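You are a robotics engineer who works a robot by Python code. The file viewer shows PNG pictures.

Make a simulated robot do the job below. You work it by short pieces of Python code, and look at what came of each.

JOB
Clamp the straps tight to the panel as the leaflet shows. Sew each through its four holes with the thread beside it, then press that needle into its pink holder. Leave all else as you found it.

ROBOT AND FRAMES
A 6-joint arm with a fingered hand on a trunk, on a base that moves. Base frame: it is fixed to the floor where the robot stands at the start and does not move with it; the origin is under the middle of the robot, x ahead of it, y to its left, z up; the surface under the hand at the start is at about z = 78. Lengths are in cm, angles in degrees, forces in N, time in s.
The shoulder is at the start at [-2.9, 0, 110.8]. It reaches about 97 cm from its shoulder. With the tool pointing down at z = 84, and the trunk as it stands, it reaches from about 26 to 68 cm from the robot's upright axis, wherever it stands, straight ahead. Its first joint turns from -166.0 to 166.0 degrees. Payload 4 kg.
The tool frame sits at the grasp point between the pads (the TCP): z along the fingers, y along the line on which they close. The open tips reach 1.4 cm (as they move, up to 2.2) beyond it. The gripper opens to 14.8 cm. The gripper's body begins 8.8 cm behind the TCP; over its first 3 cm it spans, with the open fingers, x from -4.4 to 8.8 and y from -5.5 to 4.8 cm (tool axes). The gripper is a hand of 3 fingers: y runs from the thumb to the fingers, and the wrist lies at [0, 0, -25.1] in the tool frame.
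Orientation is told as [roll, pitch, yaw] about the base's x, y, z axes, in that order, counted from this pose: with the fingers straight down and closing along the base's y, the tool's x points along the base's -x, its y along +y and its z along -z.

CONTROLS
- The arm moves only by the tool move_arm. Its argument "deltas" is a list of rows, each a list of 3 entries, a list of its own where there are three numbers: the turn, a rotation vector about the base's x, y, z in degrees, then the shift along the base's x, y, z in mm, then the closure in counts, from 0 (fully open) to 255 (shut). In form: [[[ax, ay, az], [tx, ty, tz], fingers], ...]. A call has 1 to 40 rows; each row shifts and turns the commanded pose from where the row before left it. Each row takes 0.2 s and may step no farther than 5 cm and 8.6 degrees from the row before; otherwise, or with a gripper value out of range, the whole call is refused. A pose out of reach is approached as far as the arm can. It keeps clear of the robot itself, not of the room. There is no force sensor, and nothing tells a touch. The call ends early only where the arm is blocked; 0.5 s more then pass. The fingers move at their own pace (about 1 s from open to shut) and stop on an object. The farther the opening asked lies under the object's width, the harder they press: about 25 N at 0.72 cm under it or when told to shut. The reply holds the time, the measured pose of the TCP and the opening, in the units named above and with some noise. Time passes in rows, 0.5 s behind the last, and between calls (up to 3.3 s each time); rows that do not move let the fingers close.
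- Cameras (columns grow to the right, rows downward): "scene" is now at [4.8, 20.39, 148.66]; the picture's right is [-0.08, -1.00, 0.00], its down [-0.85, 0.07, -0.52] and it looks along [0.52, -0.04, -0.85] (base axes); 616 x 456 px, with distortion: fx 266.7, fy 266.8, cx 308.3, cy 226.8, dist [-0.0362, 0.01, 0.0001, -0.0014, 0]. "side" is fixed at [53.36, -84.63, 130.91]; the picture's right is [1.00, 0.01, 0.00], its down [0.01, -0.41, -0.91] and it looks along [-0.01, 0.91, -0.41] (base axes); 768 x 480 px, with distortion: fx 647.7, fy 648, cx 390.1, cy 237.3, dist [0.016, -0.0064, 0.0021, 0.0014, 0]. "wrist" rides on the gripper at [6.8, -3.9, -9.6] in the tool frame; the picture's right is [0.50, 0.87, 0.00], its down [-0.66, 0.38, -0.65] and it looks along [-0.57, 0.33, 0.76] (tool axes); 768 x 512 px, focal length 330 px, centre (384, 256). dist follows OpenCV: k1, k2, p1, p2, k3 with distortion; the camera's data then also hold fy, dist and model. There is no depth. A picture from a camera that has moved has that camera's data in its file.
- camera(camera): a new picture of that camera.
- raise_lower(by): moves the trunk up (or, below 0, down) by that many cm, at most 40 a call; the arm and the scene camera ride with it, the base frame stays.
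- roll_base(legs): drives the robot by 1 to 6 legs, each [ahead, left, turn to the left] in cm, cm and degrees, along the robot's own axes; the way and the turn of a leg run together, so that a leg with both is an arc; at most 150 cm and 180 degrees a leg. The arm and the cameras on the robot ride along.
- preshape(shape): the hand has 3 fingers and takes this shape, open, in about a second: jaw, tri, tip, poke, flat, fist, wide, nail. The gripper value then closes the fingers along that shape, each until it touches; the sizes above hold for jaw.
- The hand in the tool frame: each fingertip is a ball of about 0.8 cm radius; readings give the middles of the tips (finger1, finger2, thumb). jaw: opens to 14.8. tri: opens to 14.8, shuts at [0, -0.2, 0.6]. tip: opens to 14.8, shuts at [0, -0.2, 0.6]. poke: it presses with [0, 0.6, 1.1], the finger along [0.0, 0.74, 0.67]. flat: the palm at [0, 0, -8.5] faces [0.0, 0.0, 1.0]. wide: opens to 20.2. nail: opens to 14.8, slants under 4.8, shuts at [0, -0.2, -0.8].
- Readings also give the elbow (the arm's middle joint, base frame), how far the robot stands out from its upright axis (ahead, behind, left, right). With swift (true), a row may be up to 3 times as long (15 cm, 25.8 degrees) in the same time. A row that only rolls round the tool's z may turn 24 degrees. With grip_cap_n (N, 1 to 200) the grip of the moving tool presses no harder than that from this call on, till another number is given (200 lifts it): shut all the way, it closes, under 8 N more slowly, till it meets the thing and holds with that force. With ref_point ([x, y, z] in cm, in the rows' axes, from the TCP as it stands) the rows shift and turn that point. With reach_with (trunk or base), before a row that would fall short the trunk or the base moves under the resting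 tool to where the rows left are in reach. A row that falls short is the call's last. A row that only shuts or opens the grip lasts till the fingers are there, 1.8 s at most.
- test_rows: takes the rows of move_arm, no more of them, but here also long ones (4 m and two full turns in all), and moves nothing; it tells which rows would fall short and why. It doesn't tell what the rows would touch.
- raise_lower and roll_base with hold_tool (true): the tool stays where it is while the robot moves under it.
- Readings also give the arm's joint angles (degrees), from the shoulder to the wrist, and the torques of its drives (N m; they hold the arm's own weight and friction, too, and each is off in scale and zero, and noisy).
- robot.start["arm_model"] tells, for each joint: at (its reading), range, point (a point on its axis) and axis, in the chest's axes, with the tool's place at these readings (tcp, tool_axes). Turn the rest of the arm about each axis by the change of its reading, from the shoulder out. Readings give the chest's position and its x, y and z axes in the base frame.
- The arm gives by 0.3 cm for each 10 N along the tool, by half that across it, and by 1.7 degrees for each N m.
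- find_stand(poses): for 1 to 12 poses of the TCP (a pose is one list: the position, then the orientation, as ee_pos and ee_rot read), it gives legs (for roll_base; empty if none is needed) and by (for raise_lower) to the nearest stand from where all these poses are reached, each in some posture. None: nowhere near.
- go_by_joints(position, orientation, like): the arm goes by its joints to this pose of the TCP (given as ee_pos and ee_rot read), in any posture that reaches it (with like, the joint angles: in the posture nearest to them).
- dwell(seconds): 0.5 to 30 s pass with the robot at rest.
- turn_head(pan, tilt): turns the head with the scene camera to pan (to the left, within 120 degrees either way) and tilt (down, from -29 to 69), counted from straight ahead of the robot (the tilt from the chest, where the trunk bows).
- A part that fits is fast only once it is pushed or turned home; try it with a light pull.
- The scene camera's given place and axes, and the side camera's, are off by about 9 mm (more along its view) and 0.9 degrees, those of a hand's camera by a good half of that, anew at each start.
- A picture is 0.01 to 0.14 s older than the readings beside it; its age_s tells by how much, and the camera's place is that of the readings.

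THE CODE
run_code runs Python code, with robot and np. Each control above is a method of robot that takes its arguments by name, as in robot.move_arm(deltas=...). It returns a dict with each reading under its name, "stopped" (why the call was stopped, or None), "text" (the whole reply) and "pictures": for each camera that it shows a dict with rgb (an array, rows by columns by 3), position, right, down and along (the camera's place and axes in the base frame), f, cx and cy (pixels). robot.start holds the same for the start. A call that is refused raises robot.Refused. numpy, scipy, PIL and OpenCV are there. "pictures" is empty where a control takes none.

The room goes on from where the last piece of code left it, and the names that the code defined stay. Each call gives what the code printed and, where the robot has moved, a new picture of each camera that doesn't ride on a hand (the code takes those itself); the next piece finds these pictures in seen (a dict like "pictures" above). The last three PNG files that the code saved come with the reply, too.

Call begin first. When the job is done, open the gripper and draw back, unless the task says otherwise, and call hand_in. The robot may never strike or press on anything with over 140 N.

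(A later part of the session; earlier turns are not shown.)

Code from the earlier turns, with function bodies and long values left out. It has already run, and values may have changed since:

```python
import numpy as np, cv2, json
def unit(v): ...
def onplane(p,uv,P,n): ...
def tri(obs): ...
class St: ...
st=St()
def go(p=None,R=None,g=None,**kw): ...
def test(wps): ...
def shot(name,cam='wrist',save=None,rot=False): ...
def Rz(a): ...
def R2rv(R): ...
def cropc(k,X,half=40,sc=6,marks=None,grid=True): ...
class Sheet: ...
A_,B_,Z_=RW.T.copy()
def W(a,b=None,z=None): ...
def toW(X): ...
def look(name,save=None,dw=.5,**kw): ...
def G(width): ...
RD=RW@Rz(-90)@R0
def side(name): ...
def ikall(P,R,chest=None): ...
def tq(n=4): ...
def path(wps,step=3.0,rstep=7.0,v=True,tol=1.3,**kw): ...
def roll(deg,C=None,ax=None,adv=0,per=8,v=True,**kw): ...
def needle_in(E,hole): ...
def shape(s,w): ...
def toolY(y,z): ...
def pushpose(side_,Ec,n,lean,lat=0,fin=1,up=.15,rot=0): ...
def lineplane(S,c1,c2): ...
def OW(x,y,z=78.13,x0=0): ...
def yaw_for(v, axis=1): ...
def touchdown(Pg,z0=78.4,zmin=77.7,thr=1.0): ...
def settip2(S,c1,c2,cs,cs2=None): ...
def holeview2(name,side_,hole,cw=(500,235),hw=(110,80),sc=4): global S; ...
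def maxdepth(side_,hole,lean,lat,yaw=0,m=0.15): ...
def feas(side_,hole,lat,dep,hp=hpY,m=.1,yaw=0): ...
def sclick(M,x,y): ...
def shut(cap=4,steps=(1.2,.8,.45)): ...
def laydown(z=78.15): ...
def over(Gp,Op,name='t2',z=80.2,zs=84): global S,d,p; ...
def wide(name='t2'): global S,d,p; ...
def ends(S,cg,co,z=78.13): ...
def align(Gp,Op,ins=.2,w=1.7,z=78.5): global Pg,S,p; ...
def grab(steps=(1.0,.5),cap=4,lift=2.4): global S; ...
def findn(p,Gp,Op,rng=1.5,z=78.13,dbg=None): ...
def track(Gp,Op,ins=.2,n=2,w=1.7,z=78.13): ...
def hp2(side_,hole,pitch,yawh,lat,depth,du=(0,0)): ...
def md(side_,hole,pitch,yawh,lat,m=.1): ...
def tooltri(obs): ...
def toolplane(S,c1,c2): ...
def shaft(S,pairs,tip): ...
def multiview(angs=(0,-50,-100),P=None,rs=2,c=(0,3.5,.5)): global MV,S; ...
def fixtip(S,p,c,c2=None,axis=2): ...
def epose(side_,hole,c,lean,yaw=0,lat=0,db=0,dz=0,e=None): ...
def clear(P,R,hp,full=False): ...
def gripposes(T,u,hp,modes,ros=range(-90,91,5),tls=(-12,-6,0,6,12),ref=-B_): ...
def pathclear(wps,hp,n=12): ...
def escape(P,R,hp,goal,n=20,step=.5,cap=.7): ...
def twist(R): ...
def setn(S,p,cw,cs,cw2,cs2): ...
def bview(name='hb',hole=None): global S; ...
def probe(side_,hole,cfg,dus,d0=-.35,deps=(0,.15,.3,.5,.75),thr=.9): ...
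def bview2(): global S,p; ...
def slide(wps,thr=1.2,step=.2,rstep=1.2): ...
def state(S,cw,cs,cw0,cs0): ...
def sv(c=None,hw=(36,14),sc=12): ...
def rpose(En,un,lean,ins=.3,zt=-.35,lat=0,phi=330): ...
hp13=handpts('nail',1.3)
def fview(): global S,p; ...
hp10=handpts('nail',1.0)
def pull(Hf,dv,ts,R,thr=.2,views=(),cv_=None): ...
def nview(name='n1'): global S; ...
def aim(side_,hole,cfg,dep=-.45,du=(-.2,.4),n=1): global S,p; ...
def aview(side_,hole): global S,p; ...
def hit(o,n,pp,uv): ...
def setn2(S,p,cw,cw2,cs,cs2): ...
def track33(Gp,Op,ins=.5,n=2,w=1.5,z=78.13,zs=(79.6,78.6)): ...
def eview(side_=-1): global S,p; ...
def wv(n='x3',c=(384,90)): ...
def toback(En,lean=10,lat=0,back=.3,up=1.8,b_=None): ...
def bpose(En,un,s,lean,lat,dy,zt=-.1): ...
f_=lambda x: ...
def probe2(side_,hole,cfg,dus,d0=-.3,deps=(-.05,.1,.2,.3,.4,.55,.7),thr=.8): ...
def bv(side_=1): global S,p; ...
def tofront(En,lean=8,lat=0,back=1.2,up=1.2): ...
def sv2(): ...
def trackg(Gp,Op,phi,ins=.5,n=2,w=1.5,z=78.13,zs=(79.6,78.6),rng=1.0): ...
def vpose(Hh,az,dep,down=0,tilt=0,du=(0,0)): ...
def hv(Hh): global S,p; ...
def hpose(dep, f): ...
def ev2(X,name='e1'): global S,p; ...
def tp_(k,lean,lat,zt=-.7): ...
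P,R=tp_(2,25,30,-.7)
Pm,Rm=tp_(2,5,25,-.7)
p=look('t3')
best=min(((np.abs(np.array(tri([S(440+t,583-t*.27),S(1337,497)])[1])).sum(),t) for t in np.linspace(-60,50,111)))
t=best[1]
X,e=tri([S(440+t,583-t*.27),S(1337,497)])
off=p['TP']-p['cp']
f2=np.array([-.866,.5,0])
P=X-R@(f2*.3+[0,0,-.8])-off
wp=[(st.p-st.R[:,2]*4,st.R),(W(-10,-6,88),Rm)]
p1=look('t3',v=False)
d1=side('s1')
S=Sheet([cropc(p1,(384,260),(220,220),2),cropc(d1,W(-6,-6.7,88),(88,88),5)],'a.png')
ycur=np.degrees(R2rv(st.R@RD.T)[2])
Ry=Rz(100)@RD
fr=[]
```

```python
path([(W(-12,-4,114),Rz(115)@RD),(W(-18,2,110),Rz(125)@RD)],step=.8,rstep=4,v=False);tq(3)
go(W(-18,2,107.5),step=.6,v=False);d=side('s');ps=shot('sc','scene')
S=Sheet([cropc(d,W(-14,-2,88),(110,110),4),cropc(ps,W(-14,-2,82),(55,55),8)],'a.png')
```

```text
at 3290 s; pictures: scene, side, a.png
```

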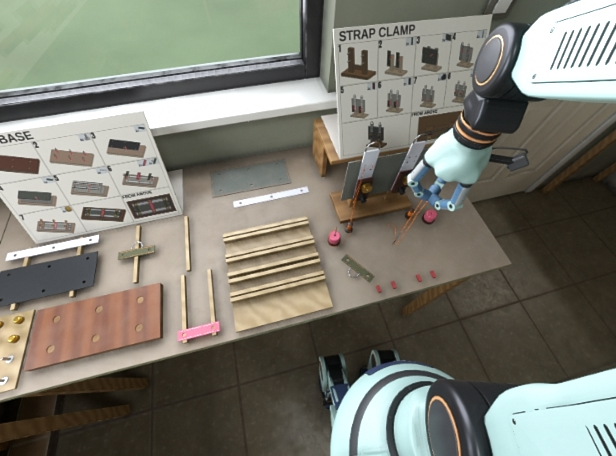

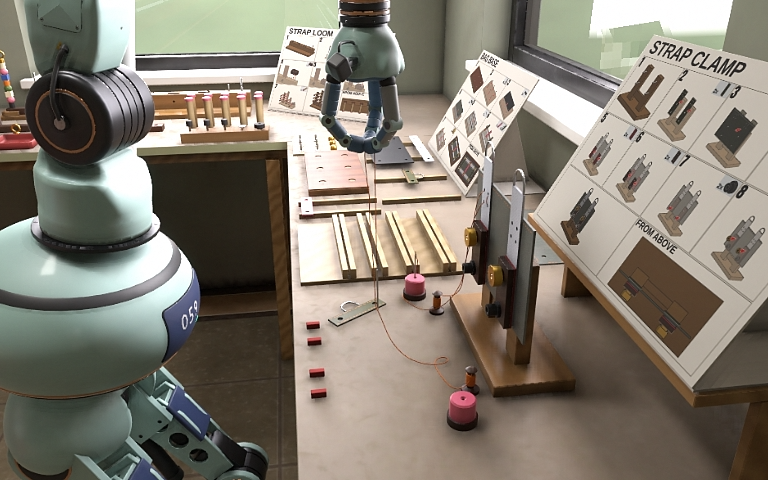

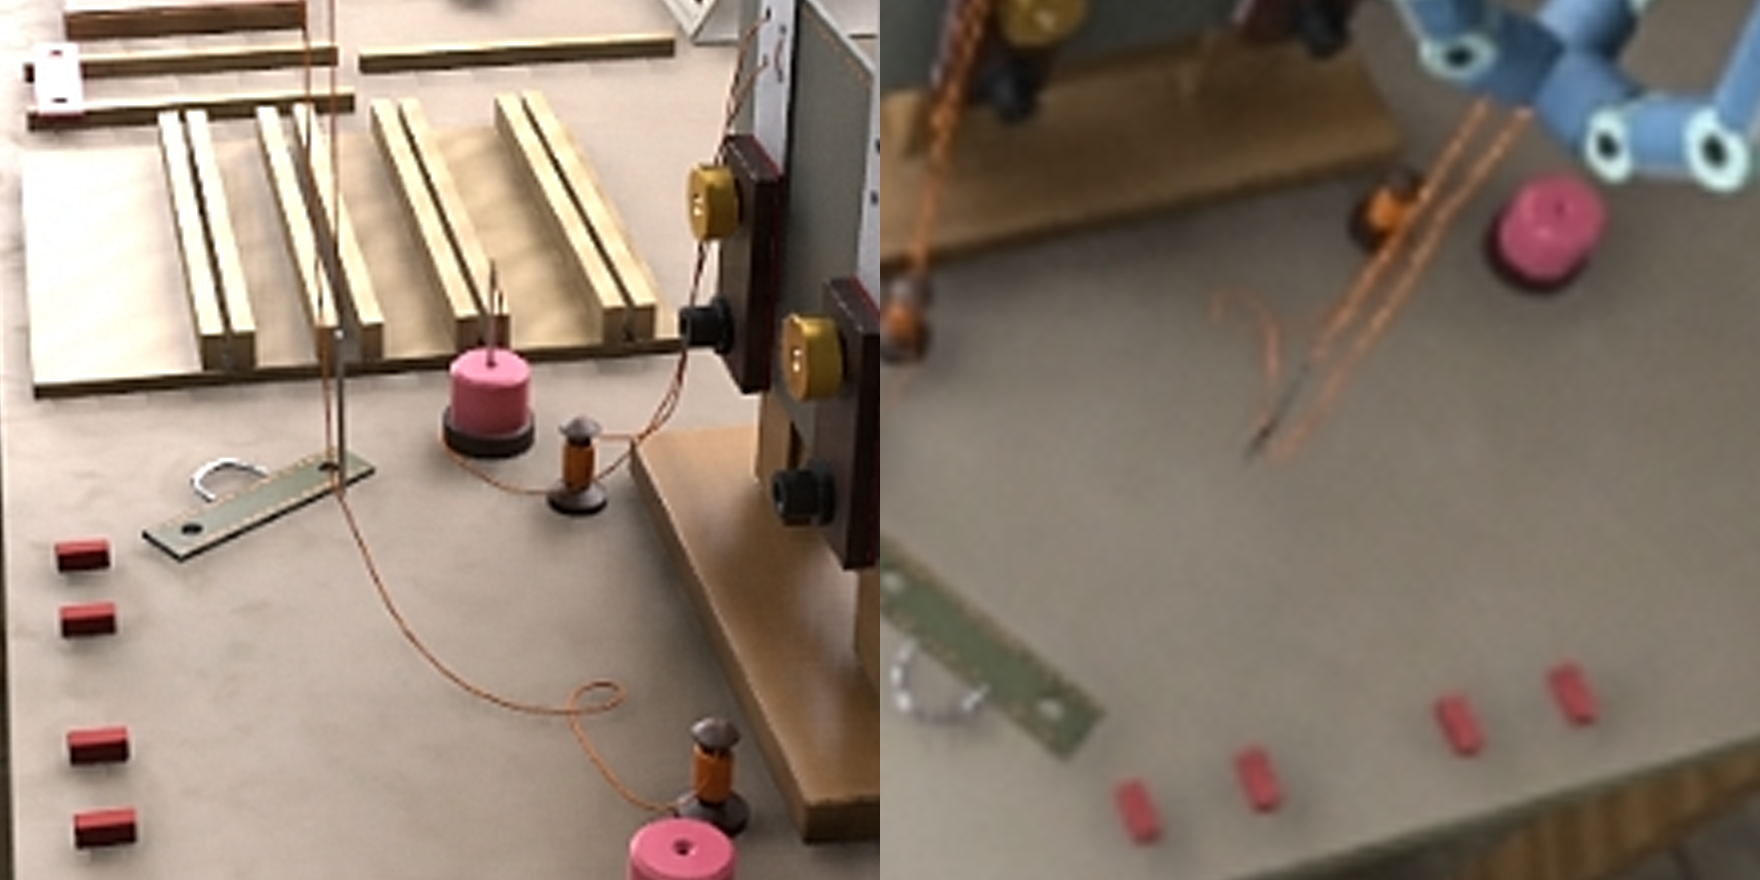

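```python
Tp,e=tri([S(342,490),S(1250,458)]);Ep,e2=tri([S(340,335),S(1315,362)]);print(toW(Tp),e,toW(Ep),e2)
tz=onplane(*S(342,490),W(0,2.8,0),B_)[2];print(tz);z0=107.5-(tz-78.0)
path([(W(-18,2,z0+.3),st.R),(W(-16,1.5,z0-.3),st.R),(W(-13.5,1,z0-1.8),st.R),(W(-11.5,.5,z0-4.5),st.R),(W(-11,0,z0-7.5),st.R)],step=.5,v=False);d=side('s');ps=shot('sc','scene')
S=Sheet([cropc(d,W(-14,-2,84),(110,110),4),cropc(ps,W(-14,-2,80),(55,55),8)],'a.png')
```

```text
[-16.02   1.86  84.47] [array([ 5.9, -2.7]), array([1.2, 3.2])] [-16.08   1.52  90.8 ] [array([ 6.3, -3.1]), array([1.3, 3.6])]
83.54640042583819
at 3298 s; pictures: scene, side, a.png
```

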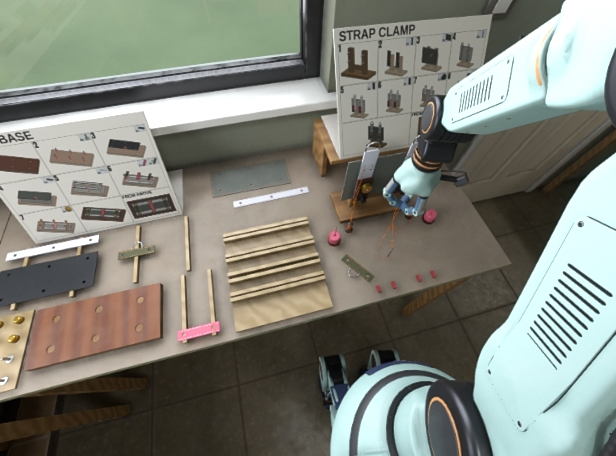

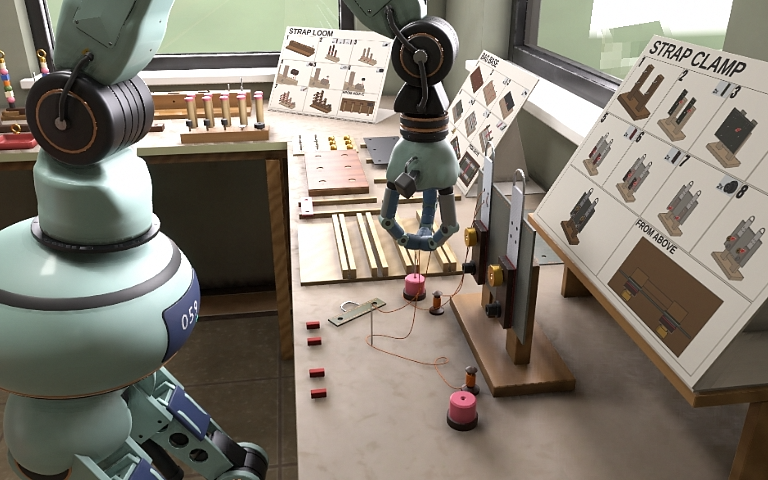

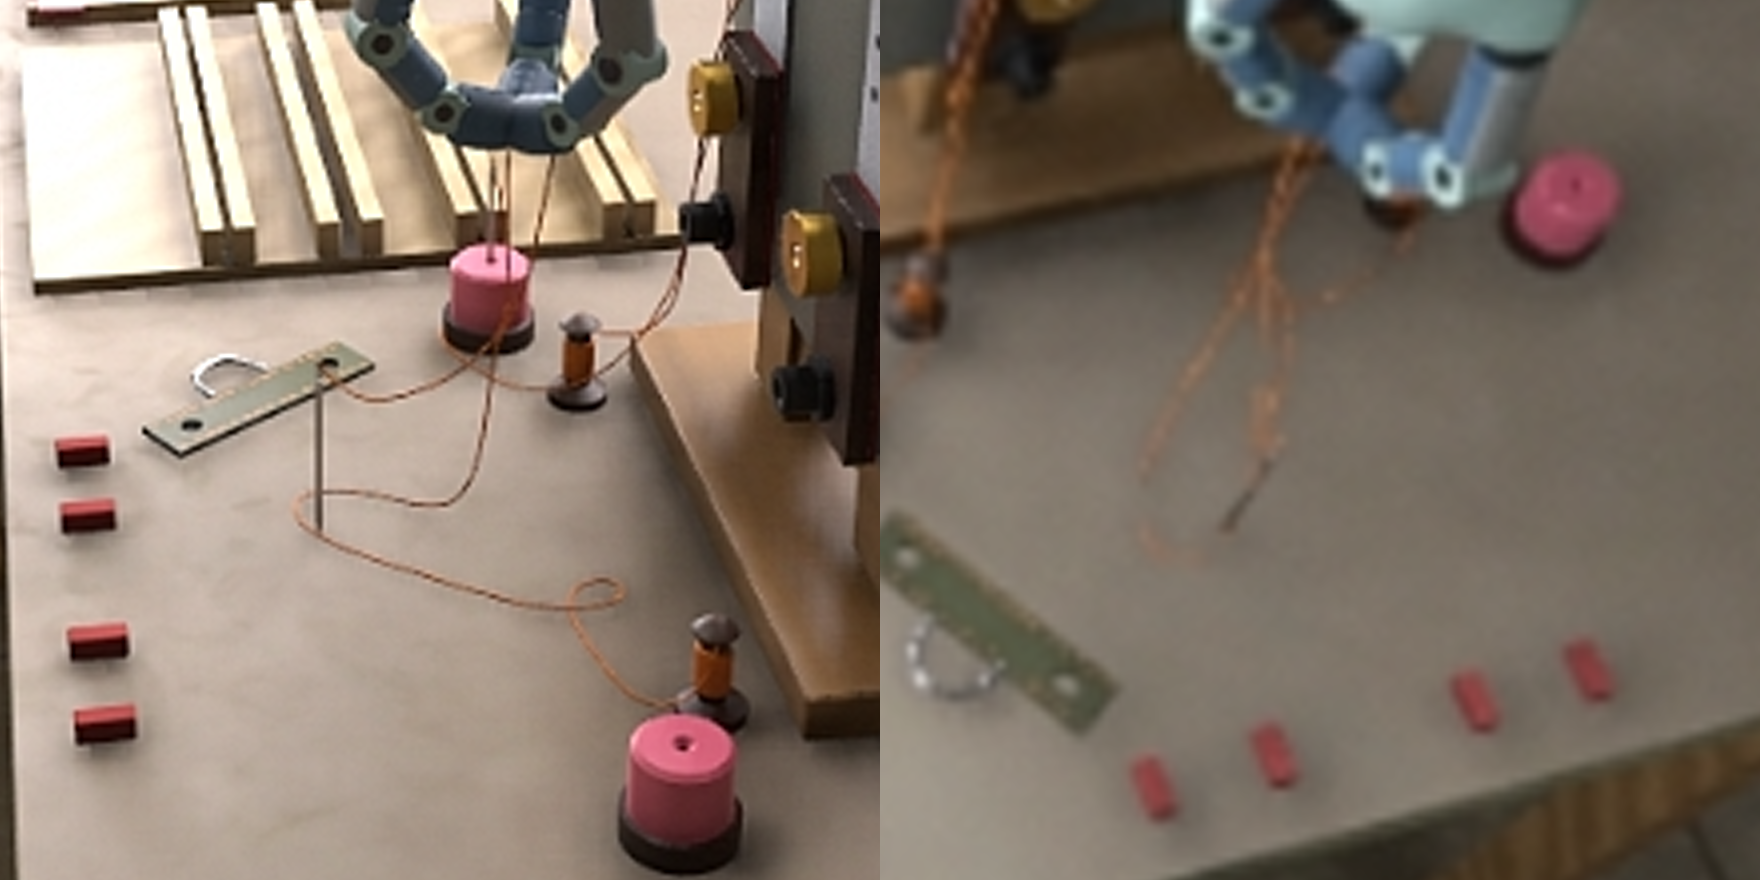

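```python
Tp=onplane(*S(319,530),W(0,0,78.0),Z_);print(toW(Tp));tw=toW(Tp)
hxy=np.array([-10.5,3.5]);L=z0-78;dxy=np.linalg.norm(hxy-tw[:2]+[.6,.6]);zt_=78+np.sqrt(L**2-dxy**2);print(L,dxy,zt_)
go(W(*hxy,zt_+.2),step=.6,v=False);d1=side('s1')
go(W(*hxy,zt_-5),step=.5,v=False);d2=side('s2')
S=Sheet([cropc(d1,W(-14,-2,84),(110,110),4),cropc(d2,W(-14,-2,84),(110,110),4)],'a.png')
```

```text
[-17.68   2.16  78.  ]
23.953599574161814 8.021377337863916 100.57061005296242
at 3307 s; pictures: scene, side, a.png
```

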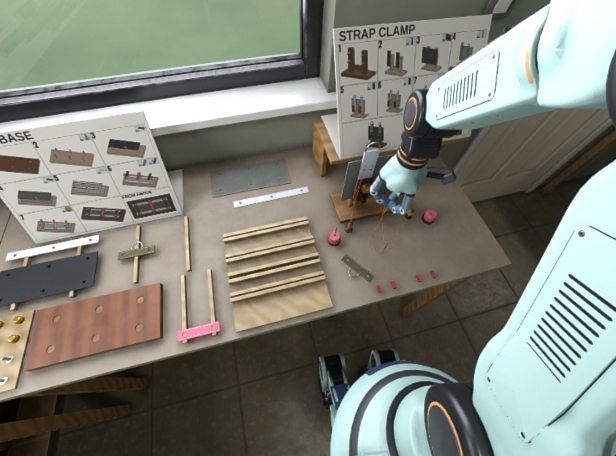

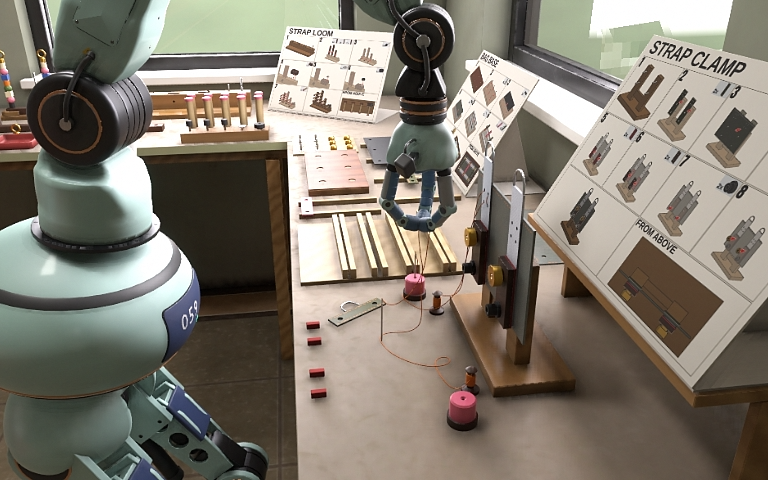

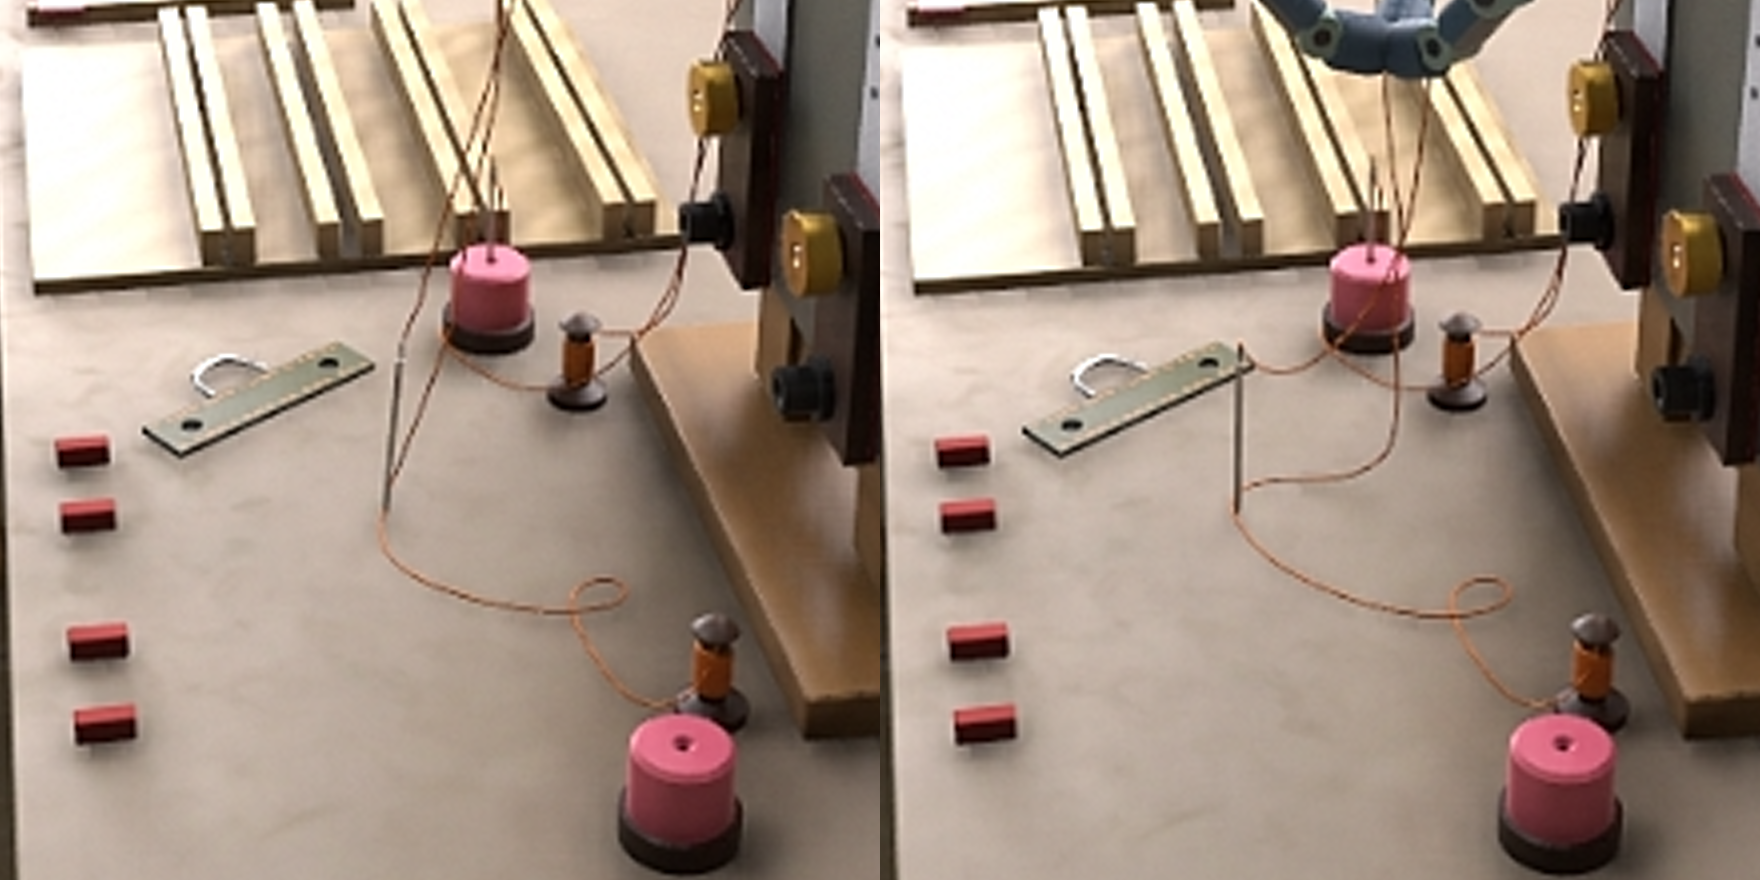

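```python
wp=[(W(-15,7,95),Rz(100)@RD),(W(-20,4,95),Rz(80)@RD),(W(-22,-3,93),Rz(50)@RD),(W(-23,-8,89),Rz(40)@RD),(W(-23,-11,86),Rz(40)@RD)];print(test(wp))
path(wp,step=1,rstep=4);d1=side('s1')
go(W(-23,-15,84),step=.6,v=False);d2=side('s2')
S=Sheet([cropc(d1,W(-16,-4,82),(110,110),4),cropc(d2,W(-16,-4,82),(110,110),4)],'a.png')
```

```text
every row is in reach
fingertips at the last pose, as now bent (base frame): [[46.4, -18.3, 86.7], [47.1, -19.1, 86.7], [46.3, -19.3, 86.7]]
t3318 pos [ 46.81 -19.    86.3 ] rot [ -0.3   0.  -40. ] err [0.07 0.21 0.3 ] [-0.23  0.19  0.45] w 0.02 q [29.4, 21.7, 0.0, 127.7, 9.6, 23.5, -88.1]
at 3320 s; pictures: scene, side, a.png
```

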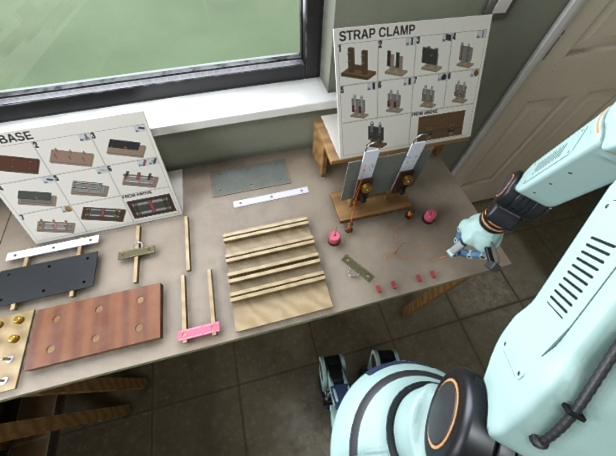

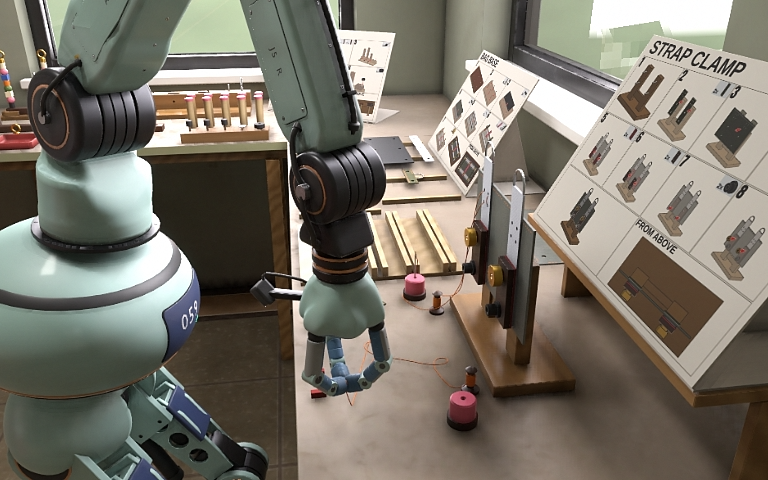

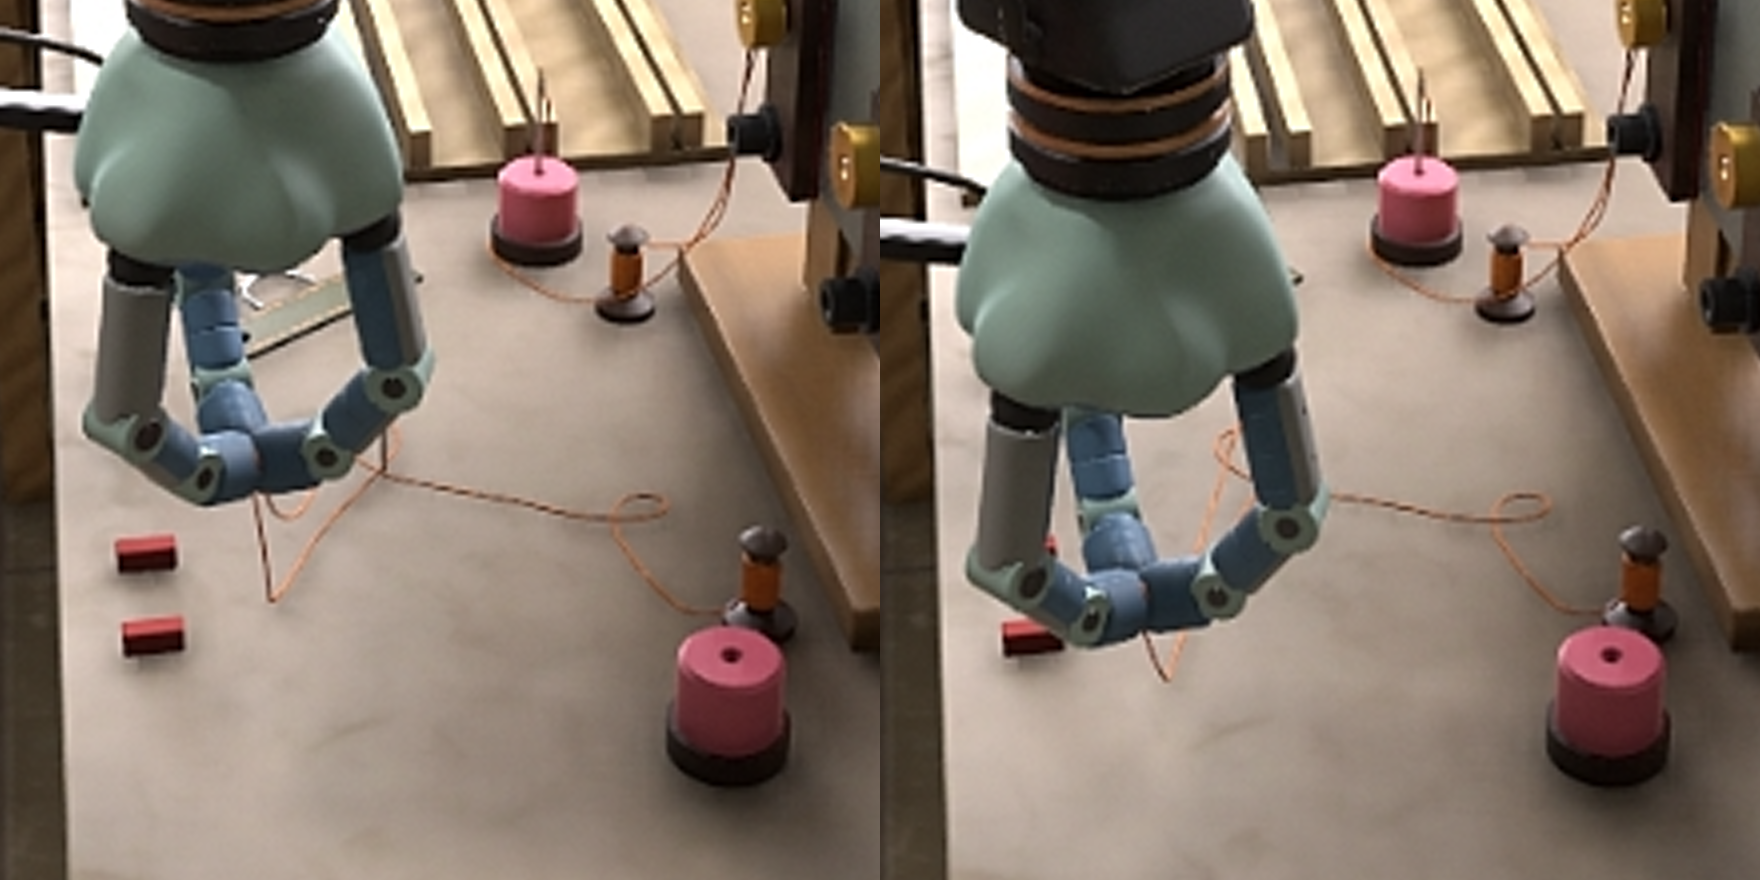

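```python
p=look('t3',v=False);ps=shot('sc','scene')
S=Sheet([cropc(p,(384,300),(293.34,213.34),1.5),cropc(ps,W(-18,-4,80),(55,40),8)],'a.png')
```

```text
at 3325 s; pictures: scene, side, a.png
```

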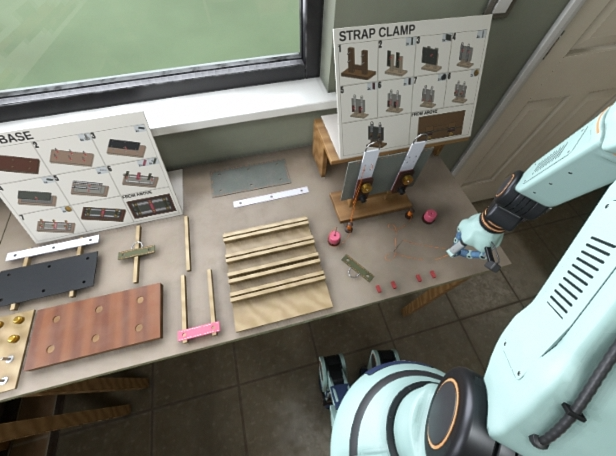

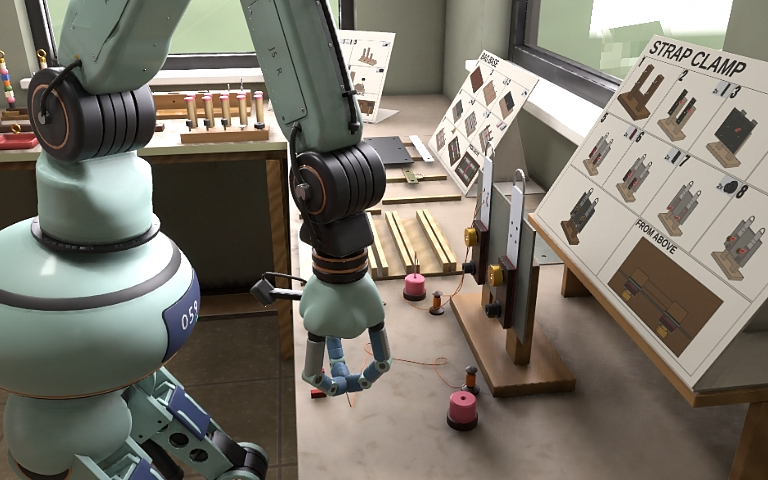

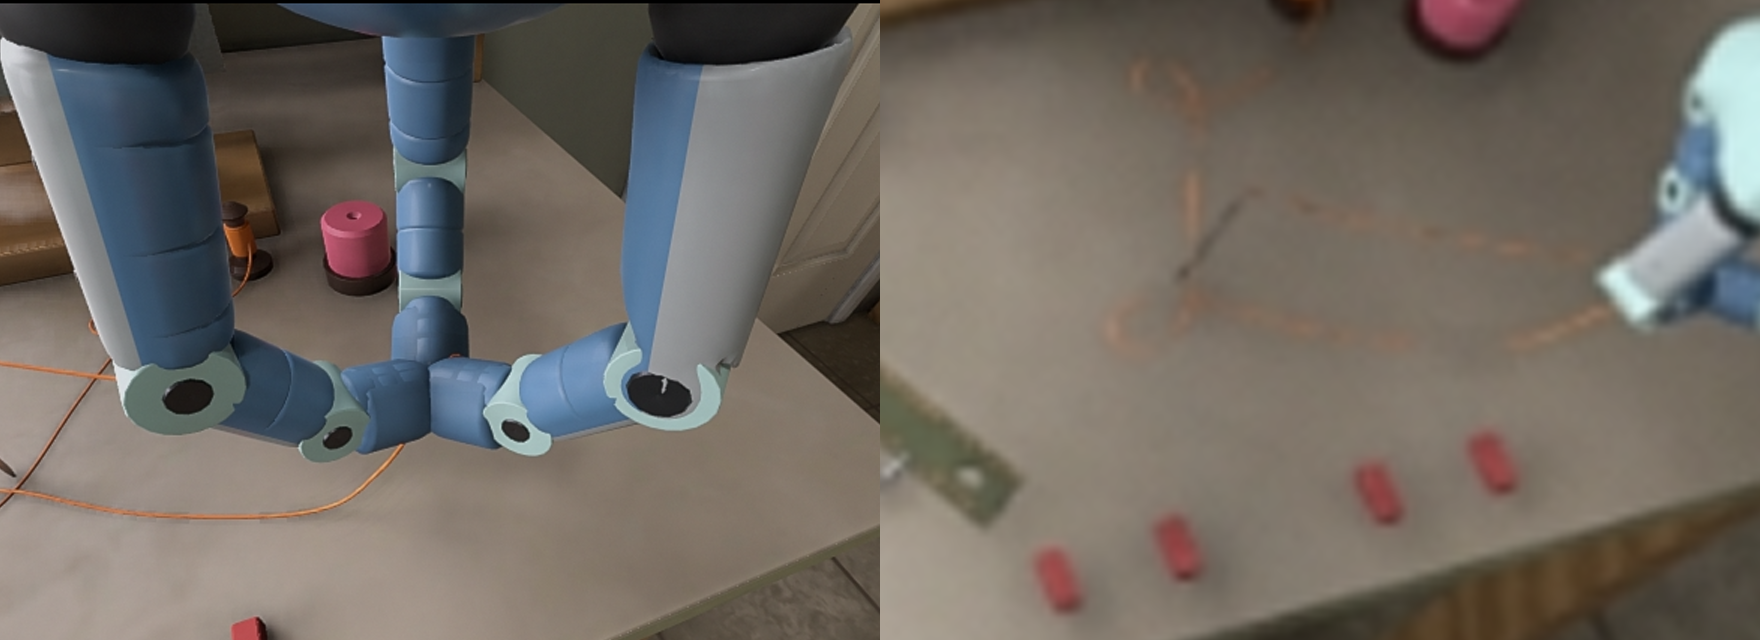

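```python
go(W(-22,-13,81.5),step=1,v=False);tq(1)
go(W(-22,-18,80.5),step=5,v=False);tq(2)
p=look('t3',v=False);ps=shot('sc','scene')
S=Sheet([cropc(p,(384,300),(293.34,213.34),1.5),cropc(ps,W(-18,-6,80),(55,40),8)],'a.png')
```

```text
at 3334 s; pictures: scene, side, a.png
```

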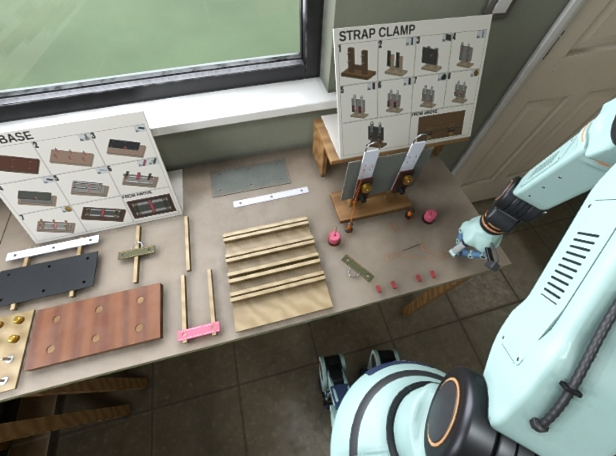

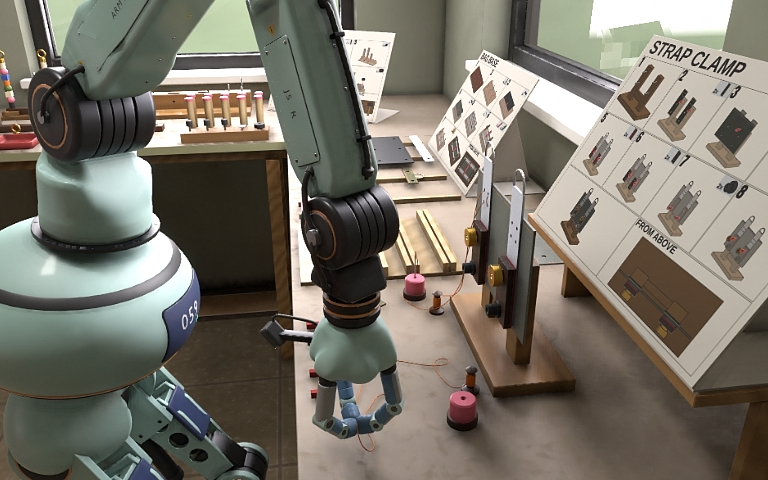

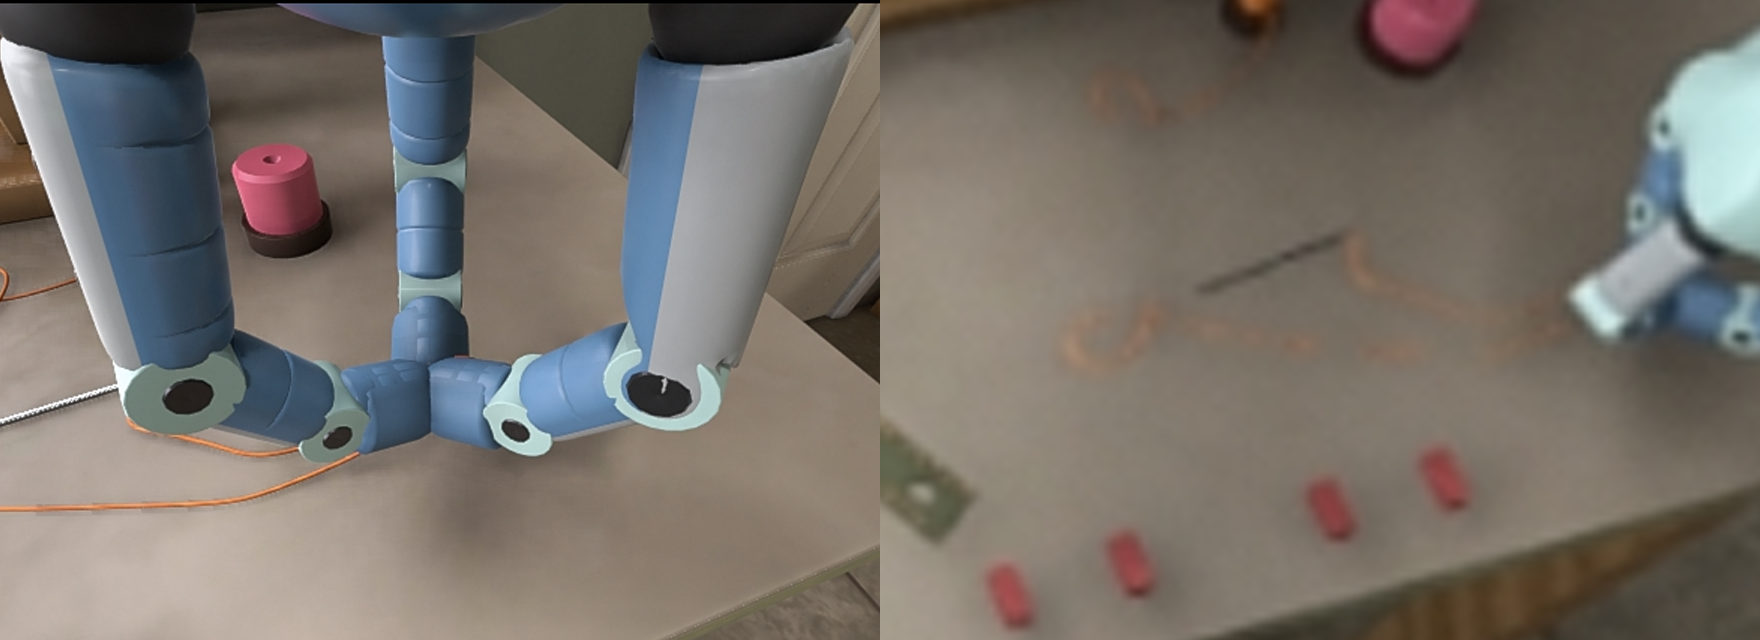

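```python
go(W(-21,-18,79.3),v=False);go(g=G(2.0),v=False,grip_cap_n=5);go(st.p+Z_*6,step=1.5,v=False)
go(W(-17,-4,86),Rz(-30)@RD,v=False);p=look('t3',v=False);d=side('s')
S=Sheet([cropc(p,(384,230),(293.34,213.34),3)],'a.png');Sheet([cropc(d,W(-16,-6,80),(110,90),4)],'b.png')
```

```text
at 3344 s; pictures: scene, side, a.png, b.png
```

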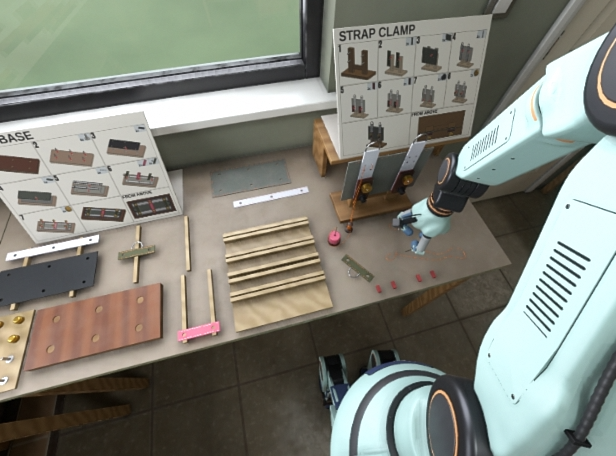

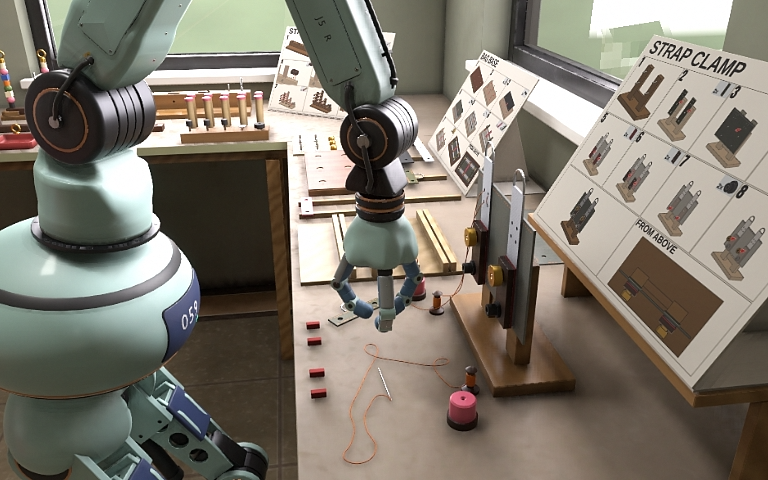

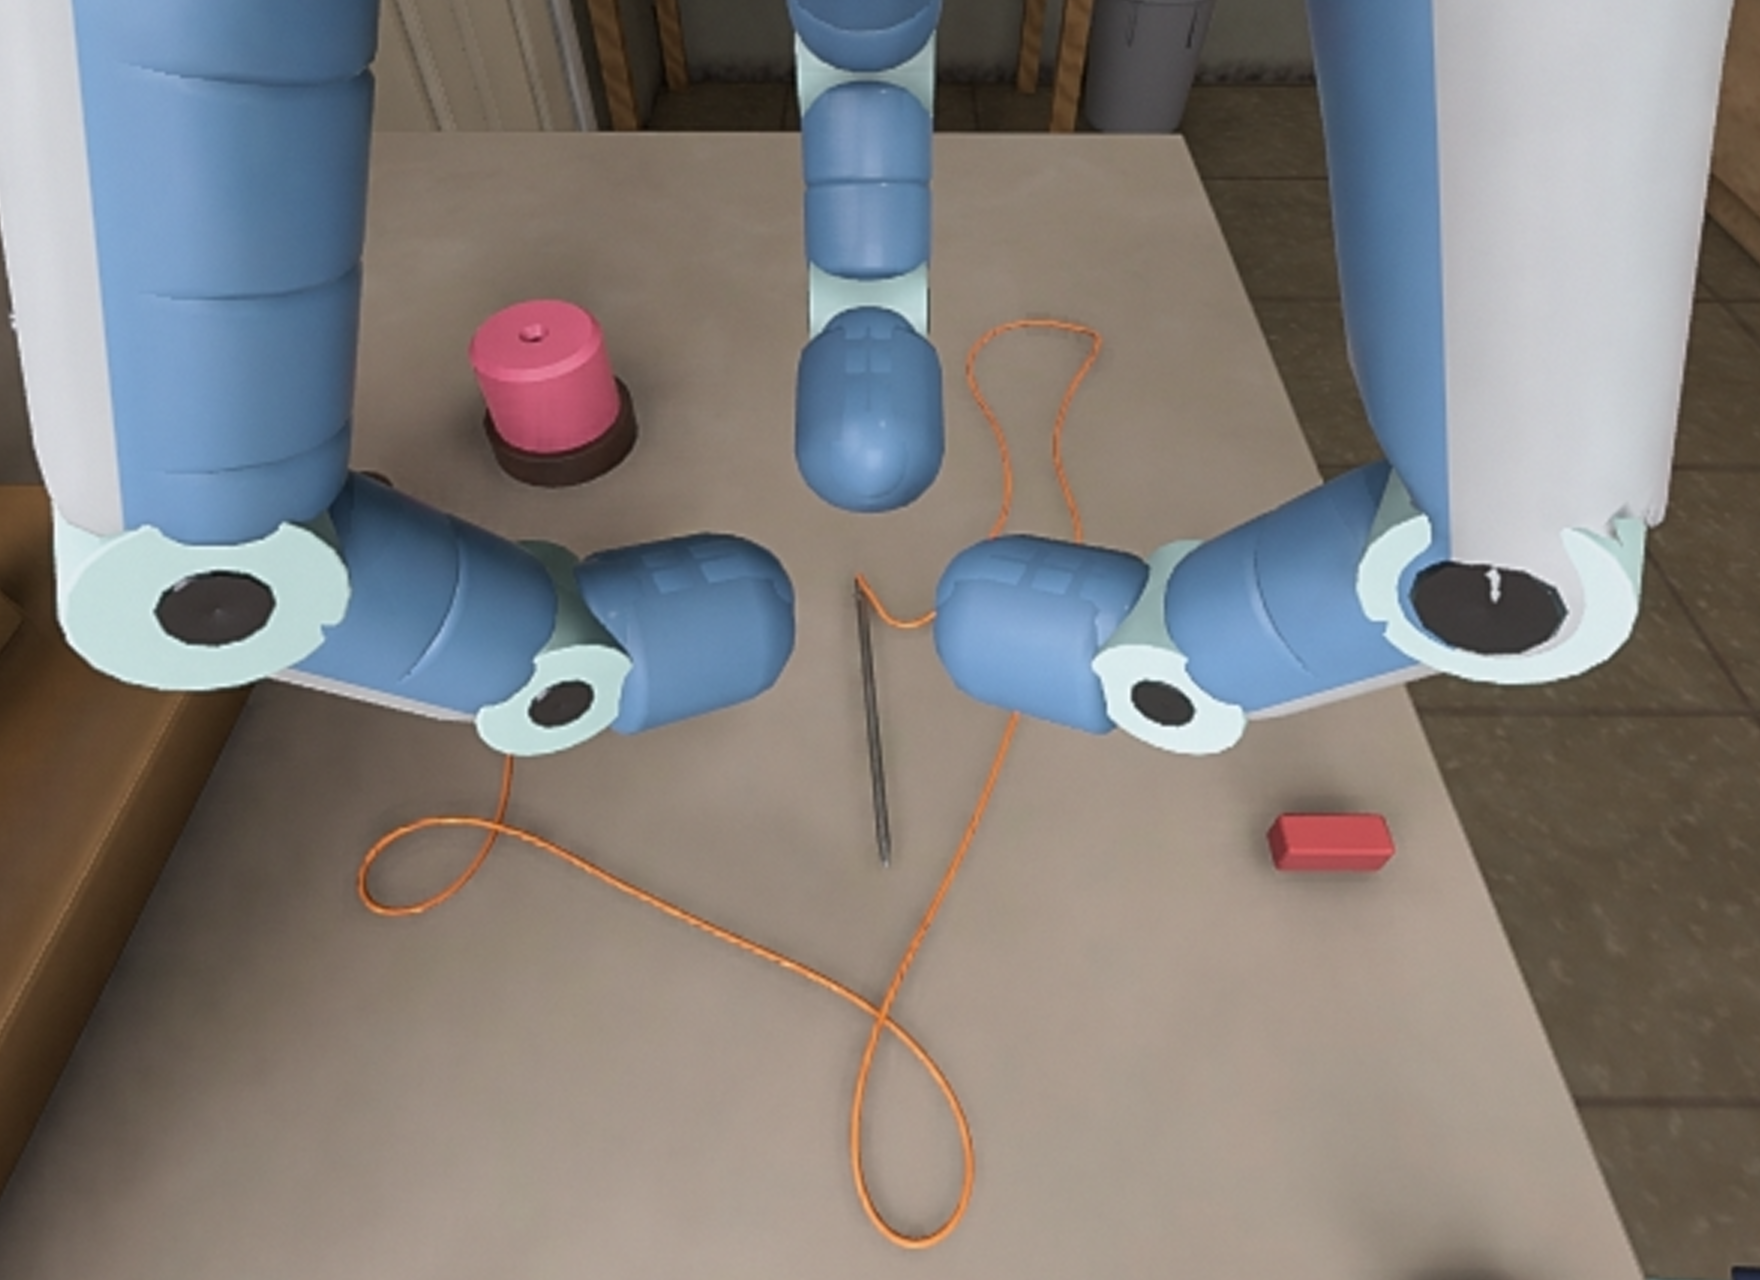

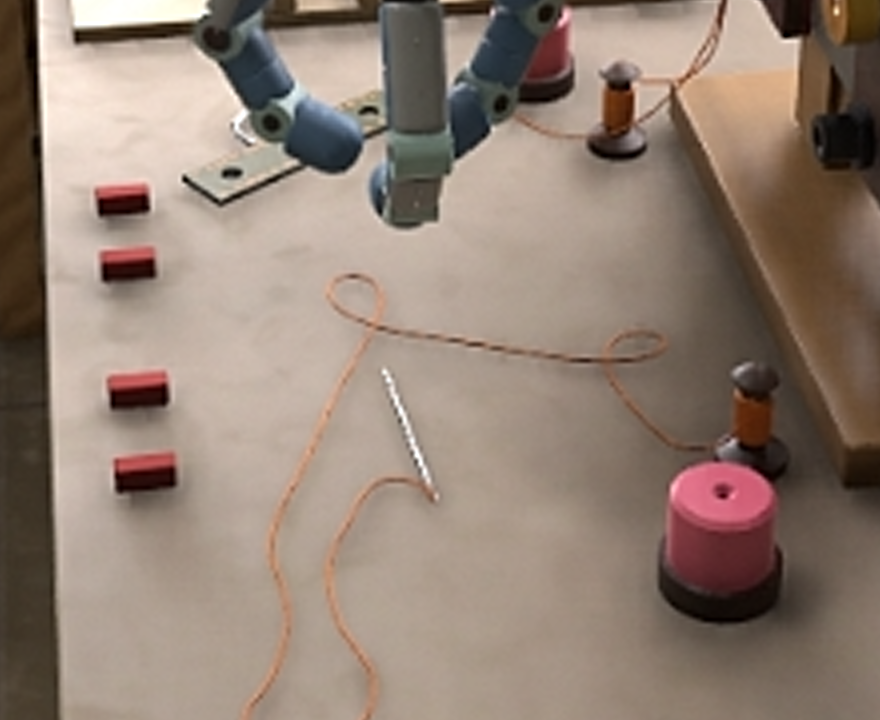

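```python
Gp,Op=ends(S,(886,866),(858,582));v=unit(Op-Gp);yw=yaw_for(v)-120;print(yw,ikall(Gp+v*.5,Rz(yw)@RD),ikall(Gp+v*.5+Z_*3,Rz(yw)@RD))
```

```text
grip end [-17.49  -3.5   78.13] other [-16.85 -10.46  78.13] len 6.98
-204.72519770970203 [array([ 16.26,  33.9 ,   0.  , 124.61,  10.15,  13.55, 169.04]), array([  16.25,   33.89,    0.  ,  124.6 , -169.88,  -13.56,  -10.93])] [array([ 16.44,  29.28,   0.  , 125.47,   8.08,  17.28, 171.02]), array([  16.43,   29.28,    0.  ,  125.46, -171.94,  -17.29,   -8.96])]
at 3344 s; pictures: none, as the robot has not moved
```

```python
def track33c(Gp,Op,lo=-999,hi=999,ins=.5,w=1.3,zs=(79.6,78.5),z=78.13):
    for z_ in zs:
        p=look('t3',v=False);Gp,Op=findn(p,Gp,Op,rng=1.0,z=z);v=unit(Op-Gp);Pg=Gp+v*ins-(p['TP']-p['cp'])
        y=yaw_for(v)-120;y=y+360*round(((lo+hi)/2-y)/360) if hi<999 else y;y=np.clip(y,lo,hi)
        go(np.r_[Pg[:2],z_],Rz(y)@RD,G(w),v=False)
    return Gp,Op
roll(-169,ax=Z_,v=False);go(np.r_[(Gp+v*.5)[:2],81],Rz(-199)@RD,G(1.3))
Gp,Op=track33c(Gp,Op,-201,-150,ins=.55);print(toW(Gp),toW(Op),yaw_for(unit(Op-Gp))-120)
touchdown(st.p,z0=78.1,zmin=77.45);p=look('t3',v=False,dw=0);print(toW(p['TP']))
S=Sheet([cropc(p,(384,200),(146.67,106.67),3)],'a.png')
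```

```text
t3353 pos [ 50.76 -11.02  81.25] rot [ 0.  -0.3 80.9] err [-0.29  0.37  0.25] [ 0.3  -0.05  0.35] w 1.53 q [16.1, 29.0, 0.0, 126.1, 8.9, 17.0, 164.4] 
findn score 31 dt -0.03 -0.13
findn score 31 dt -0.03 -0.00
[-17.56  -3.51  78.13] [-16.97 -10.64  78.13] -205.25937378375227
down at 77.55 77.91 [ 0.09  1.46 -0.19  0.07 -0.07 -0.24  0.02] [[1.17, 0.75, -0.9], [-1.16, 0.71, -0.83], [0.04, -1.41, -0.75]]
[-17.52  -4.14  77.83]
at 3365 s; pictures: scene, side, a.png
```

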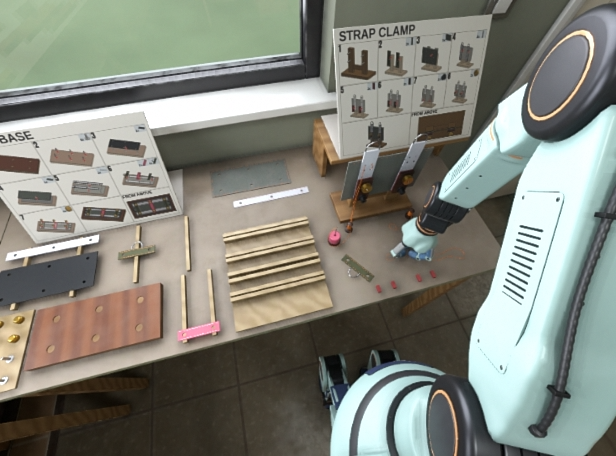

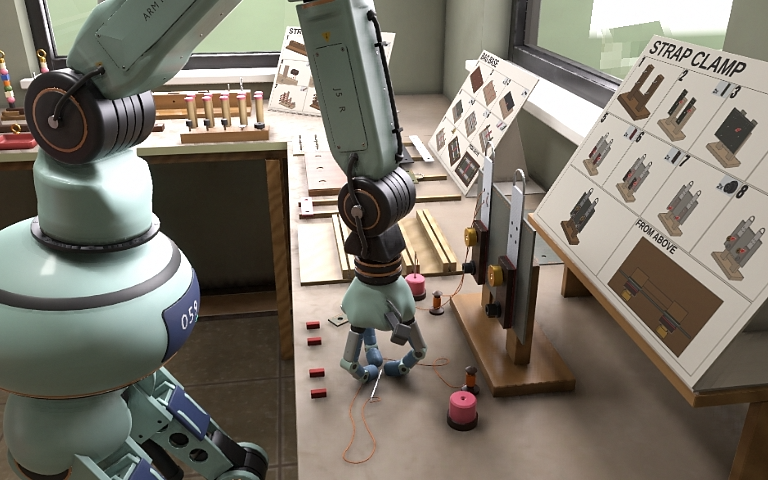

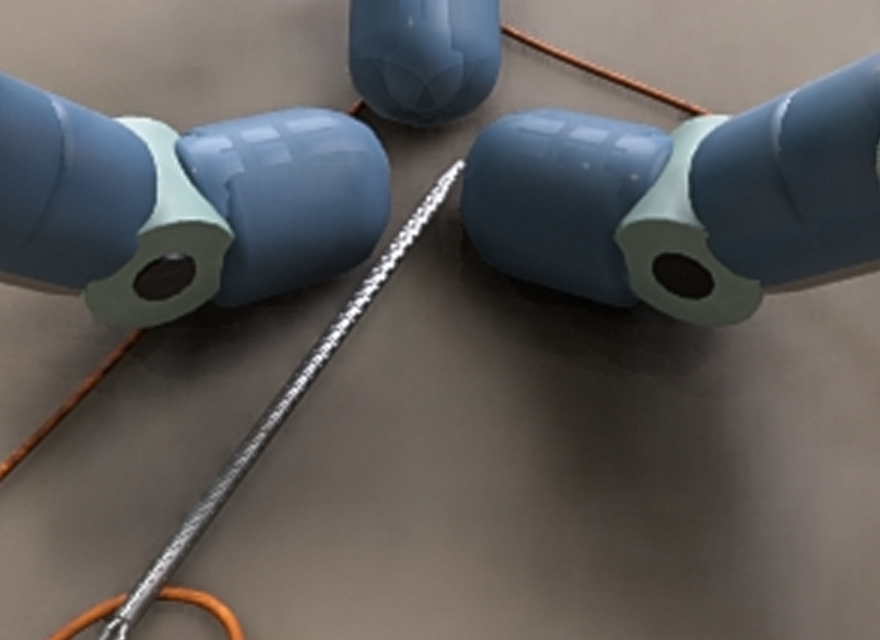

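```python
Gp,Op=ends(S,(462,160),(118,630));v=unit(Op-Gp);Op=Gp+v*7.15;yw=yaw_for(v)-120+360;print(yw)
go(st.p+Z_*4,step=.8,v=False);roll(yw+201,ax=Z_,per=20,v=False);go(np.r_[(Gp+v*.5)[:2],81.5],Rz(yw)@RD)
p=look('t3',v=False);S=Sheet([cropc(p,(384,200),(220,160),4,marks=[Gp,Op])],'a.png')
```

```text
grip end [-17.06  -4.06  78.13] other [-19.33 -10.06  78.13] len 6.42
129.31979723655184
t3374 pos [ 50.92 -11.73  81.58] rot [ 0.1 -0.2 48.9] err [-0.43  0.14  0.08] [ 0.22 -0.06  0.03] w 1.35 q [16.8, 28.8, 0.0, 125.3, 8.6, 18.0, -163.9]
at 3375 s; pictures: scene, side, a.png
```

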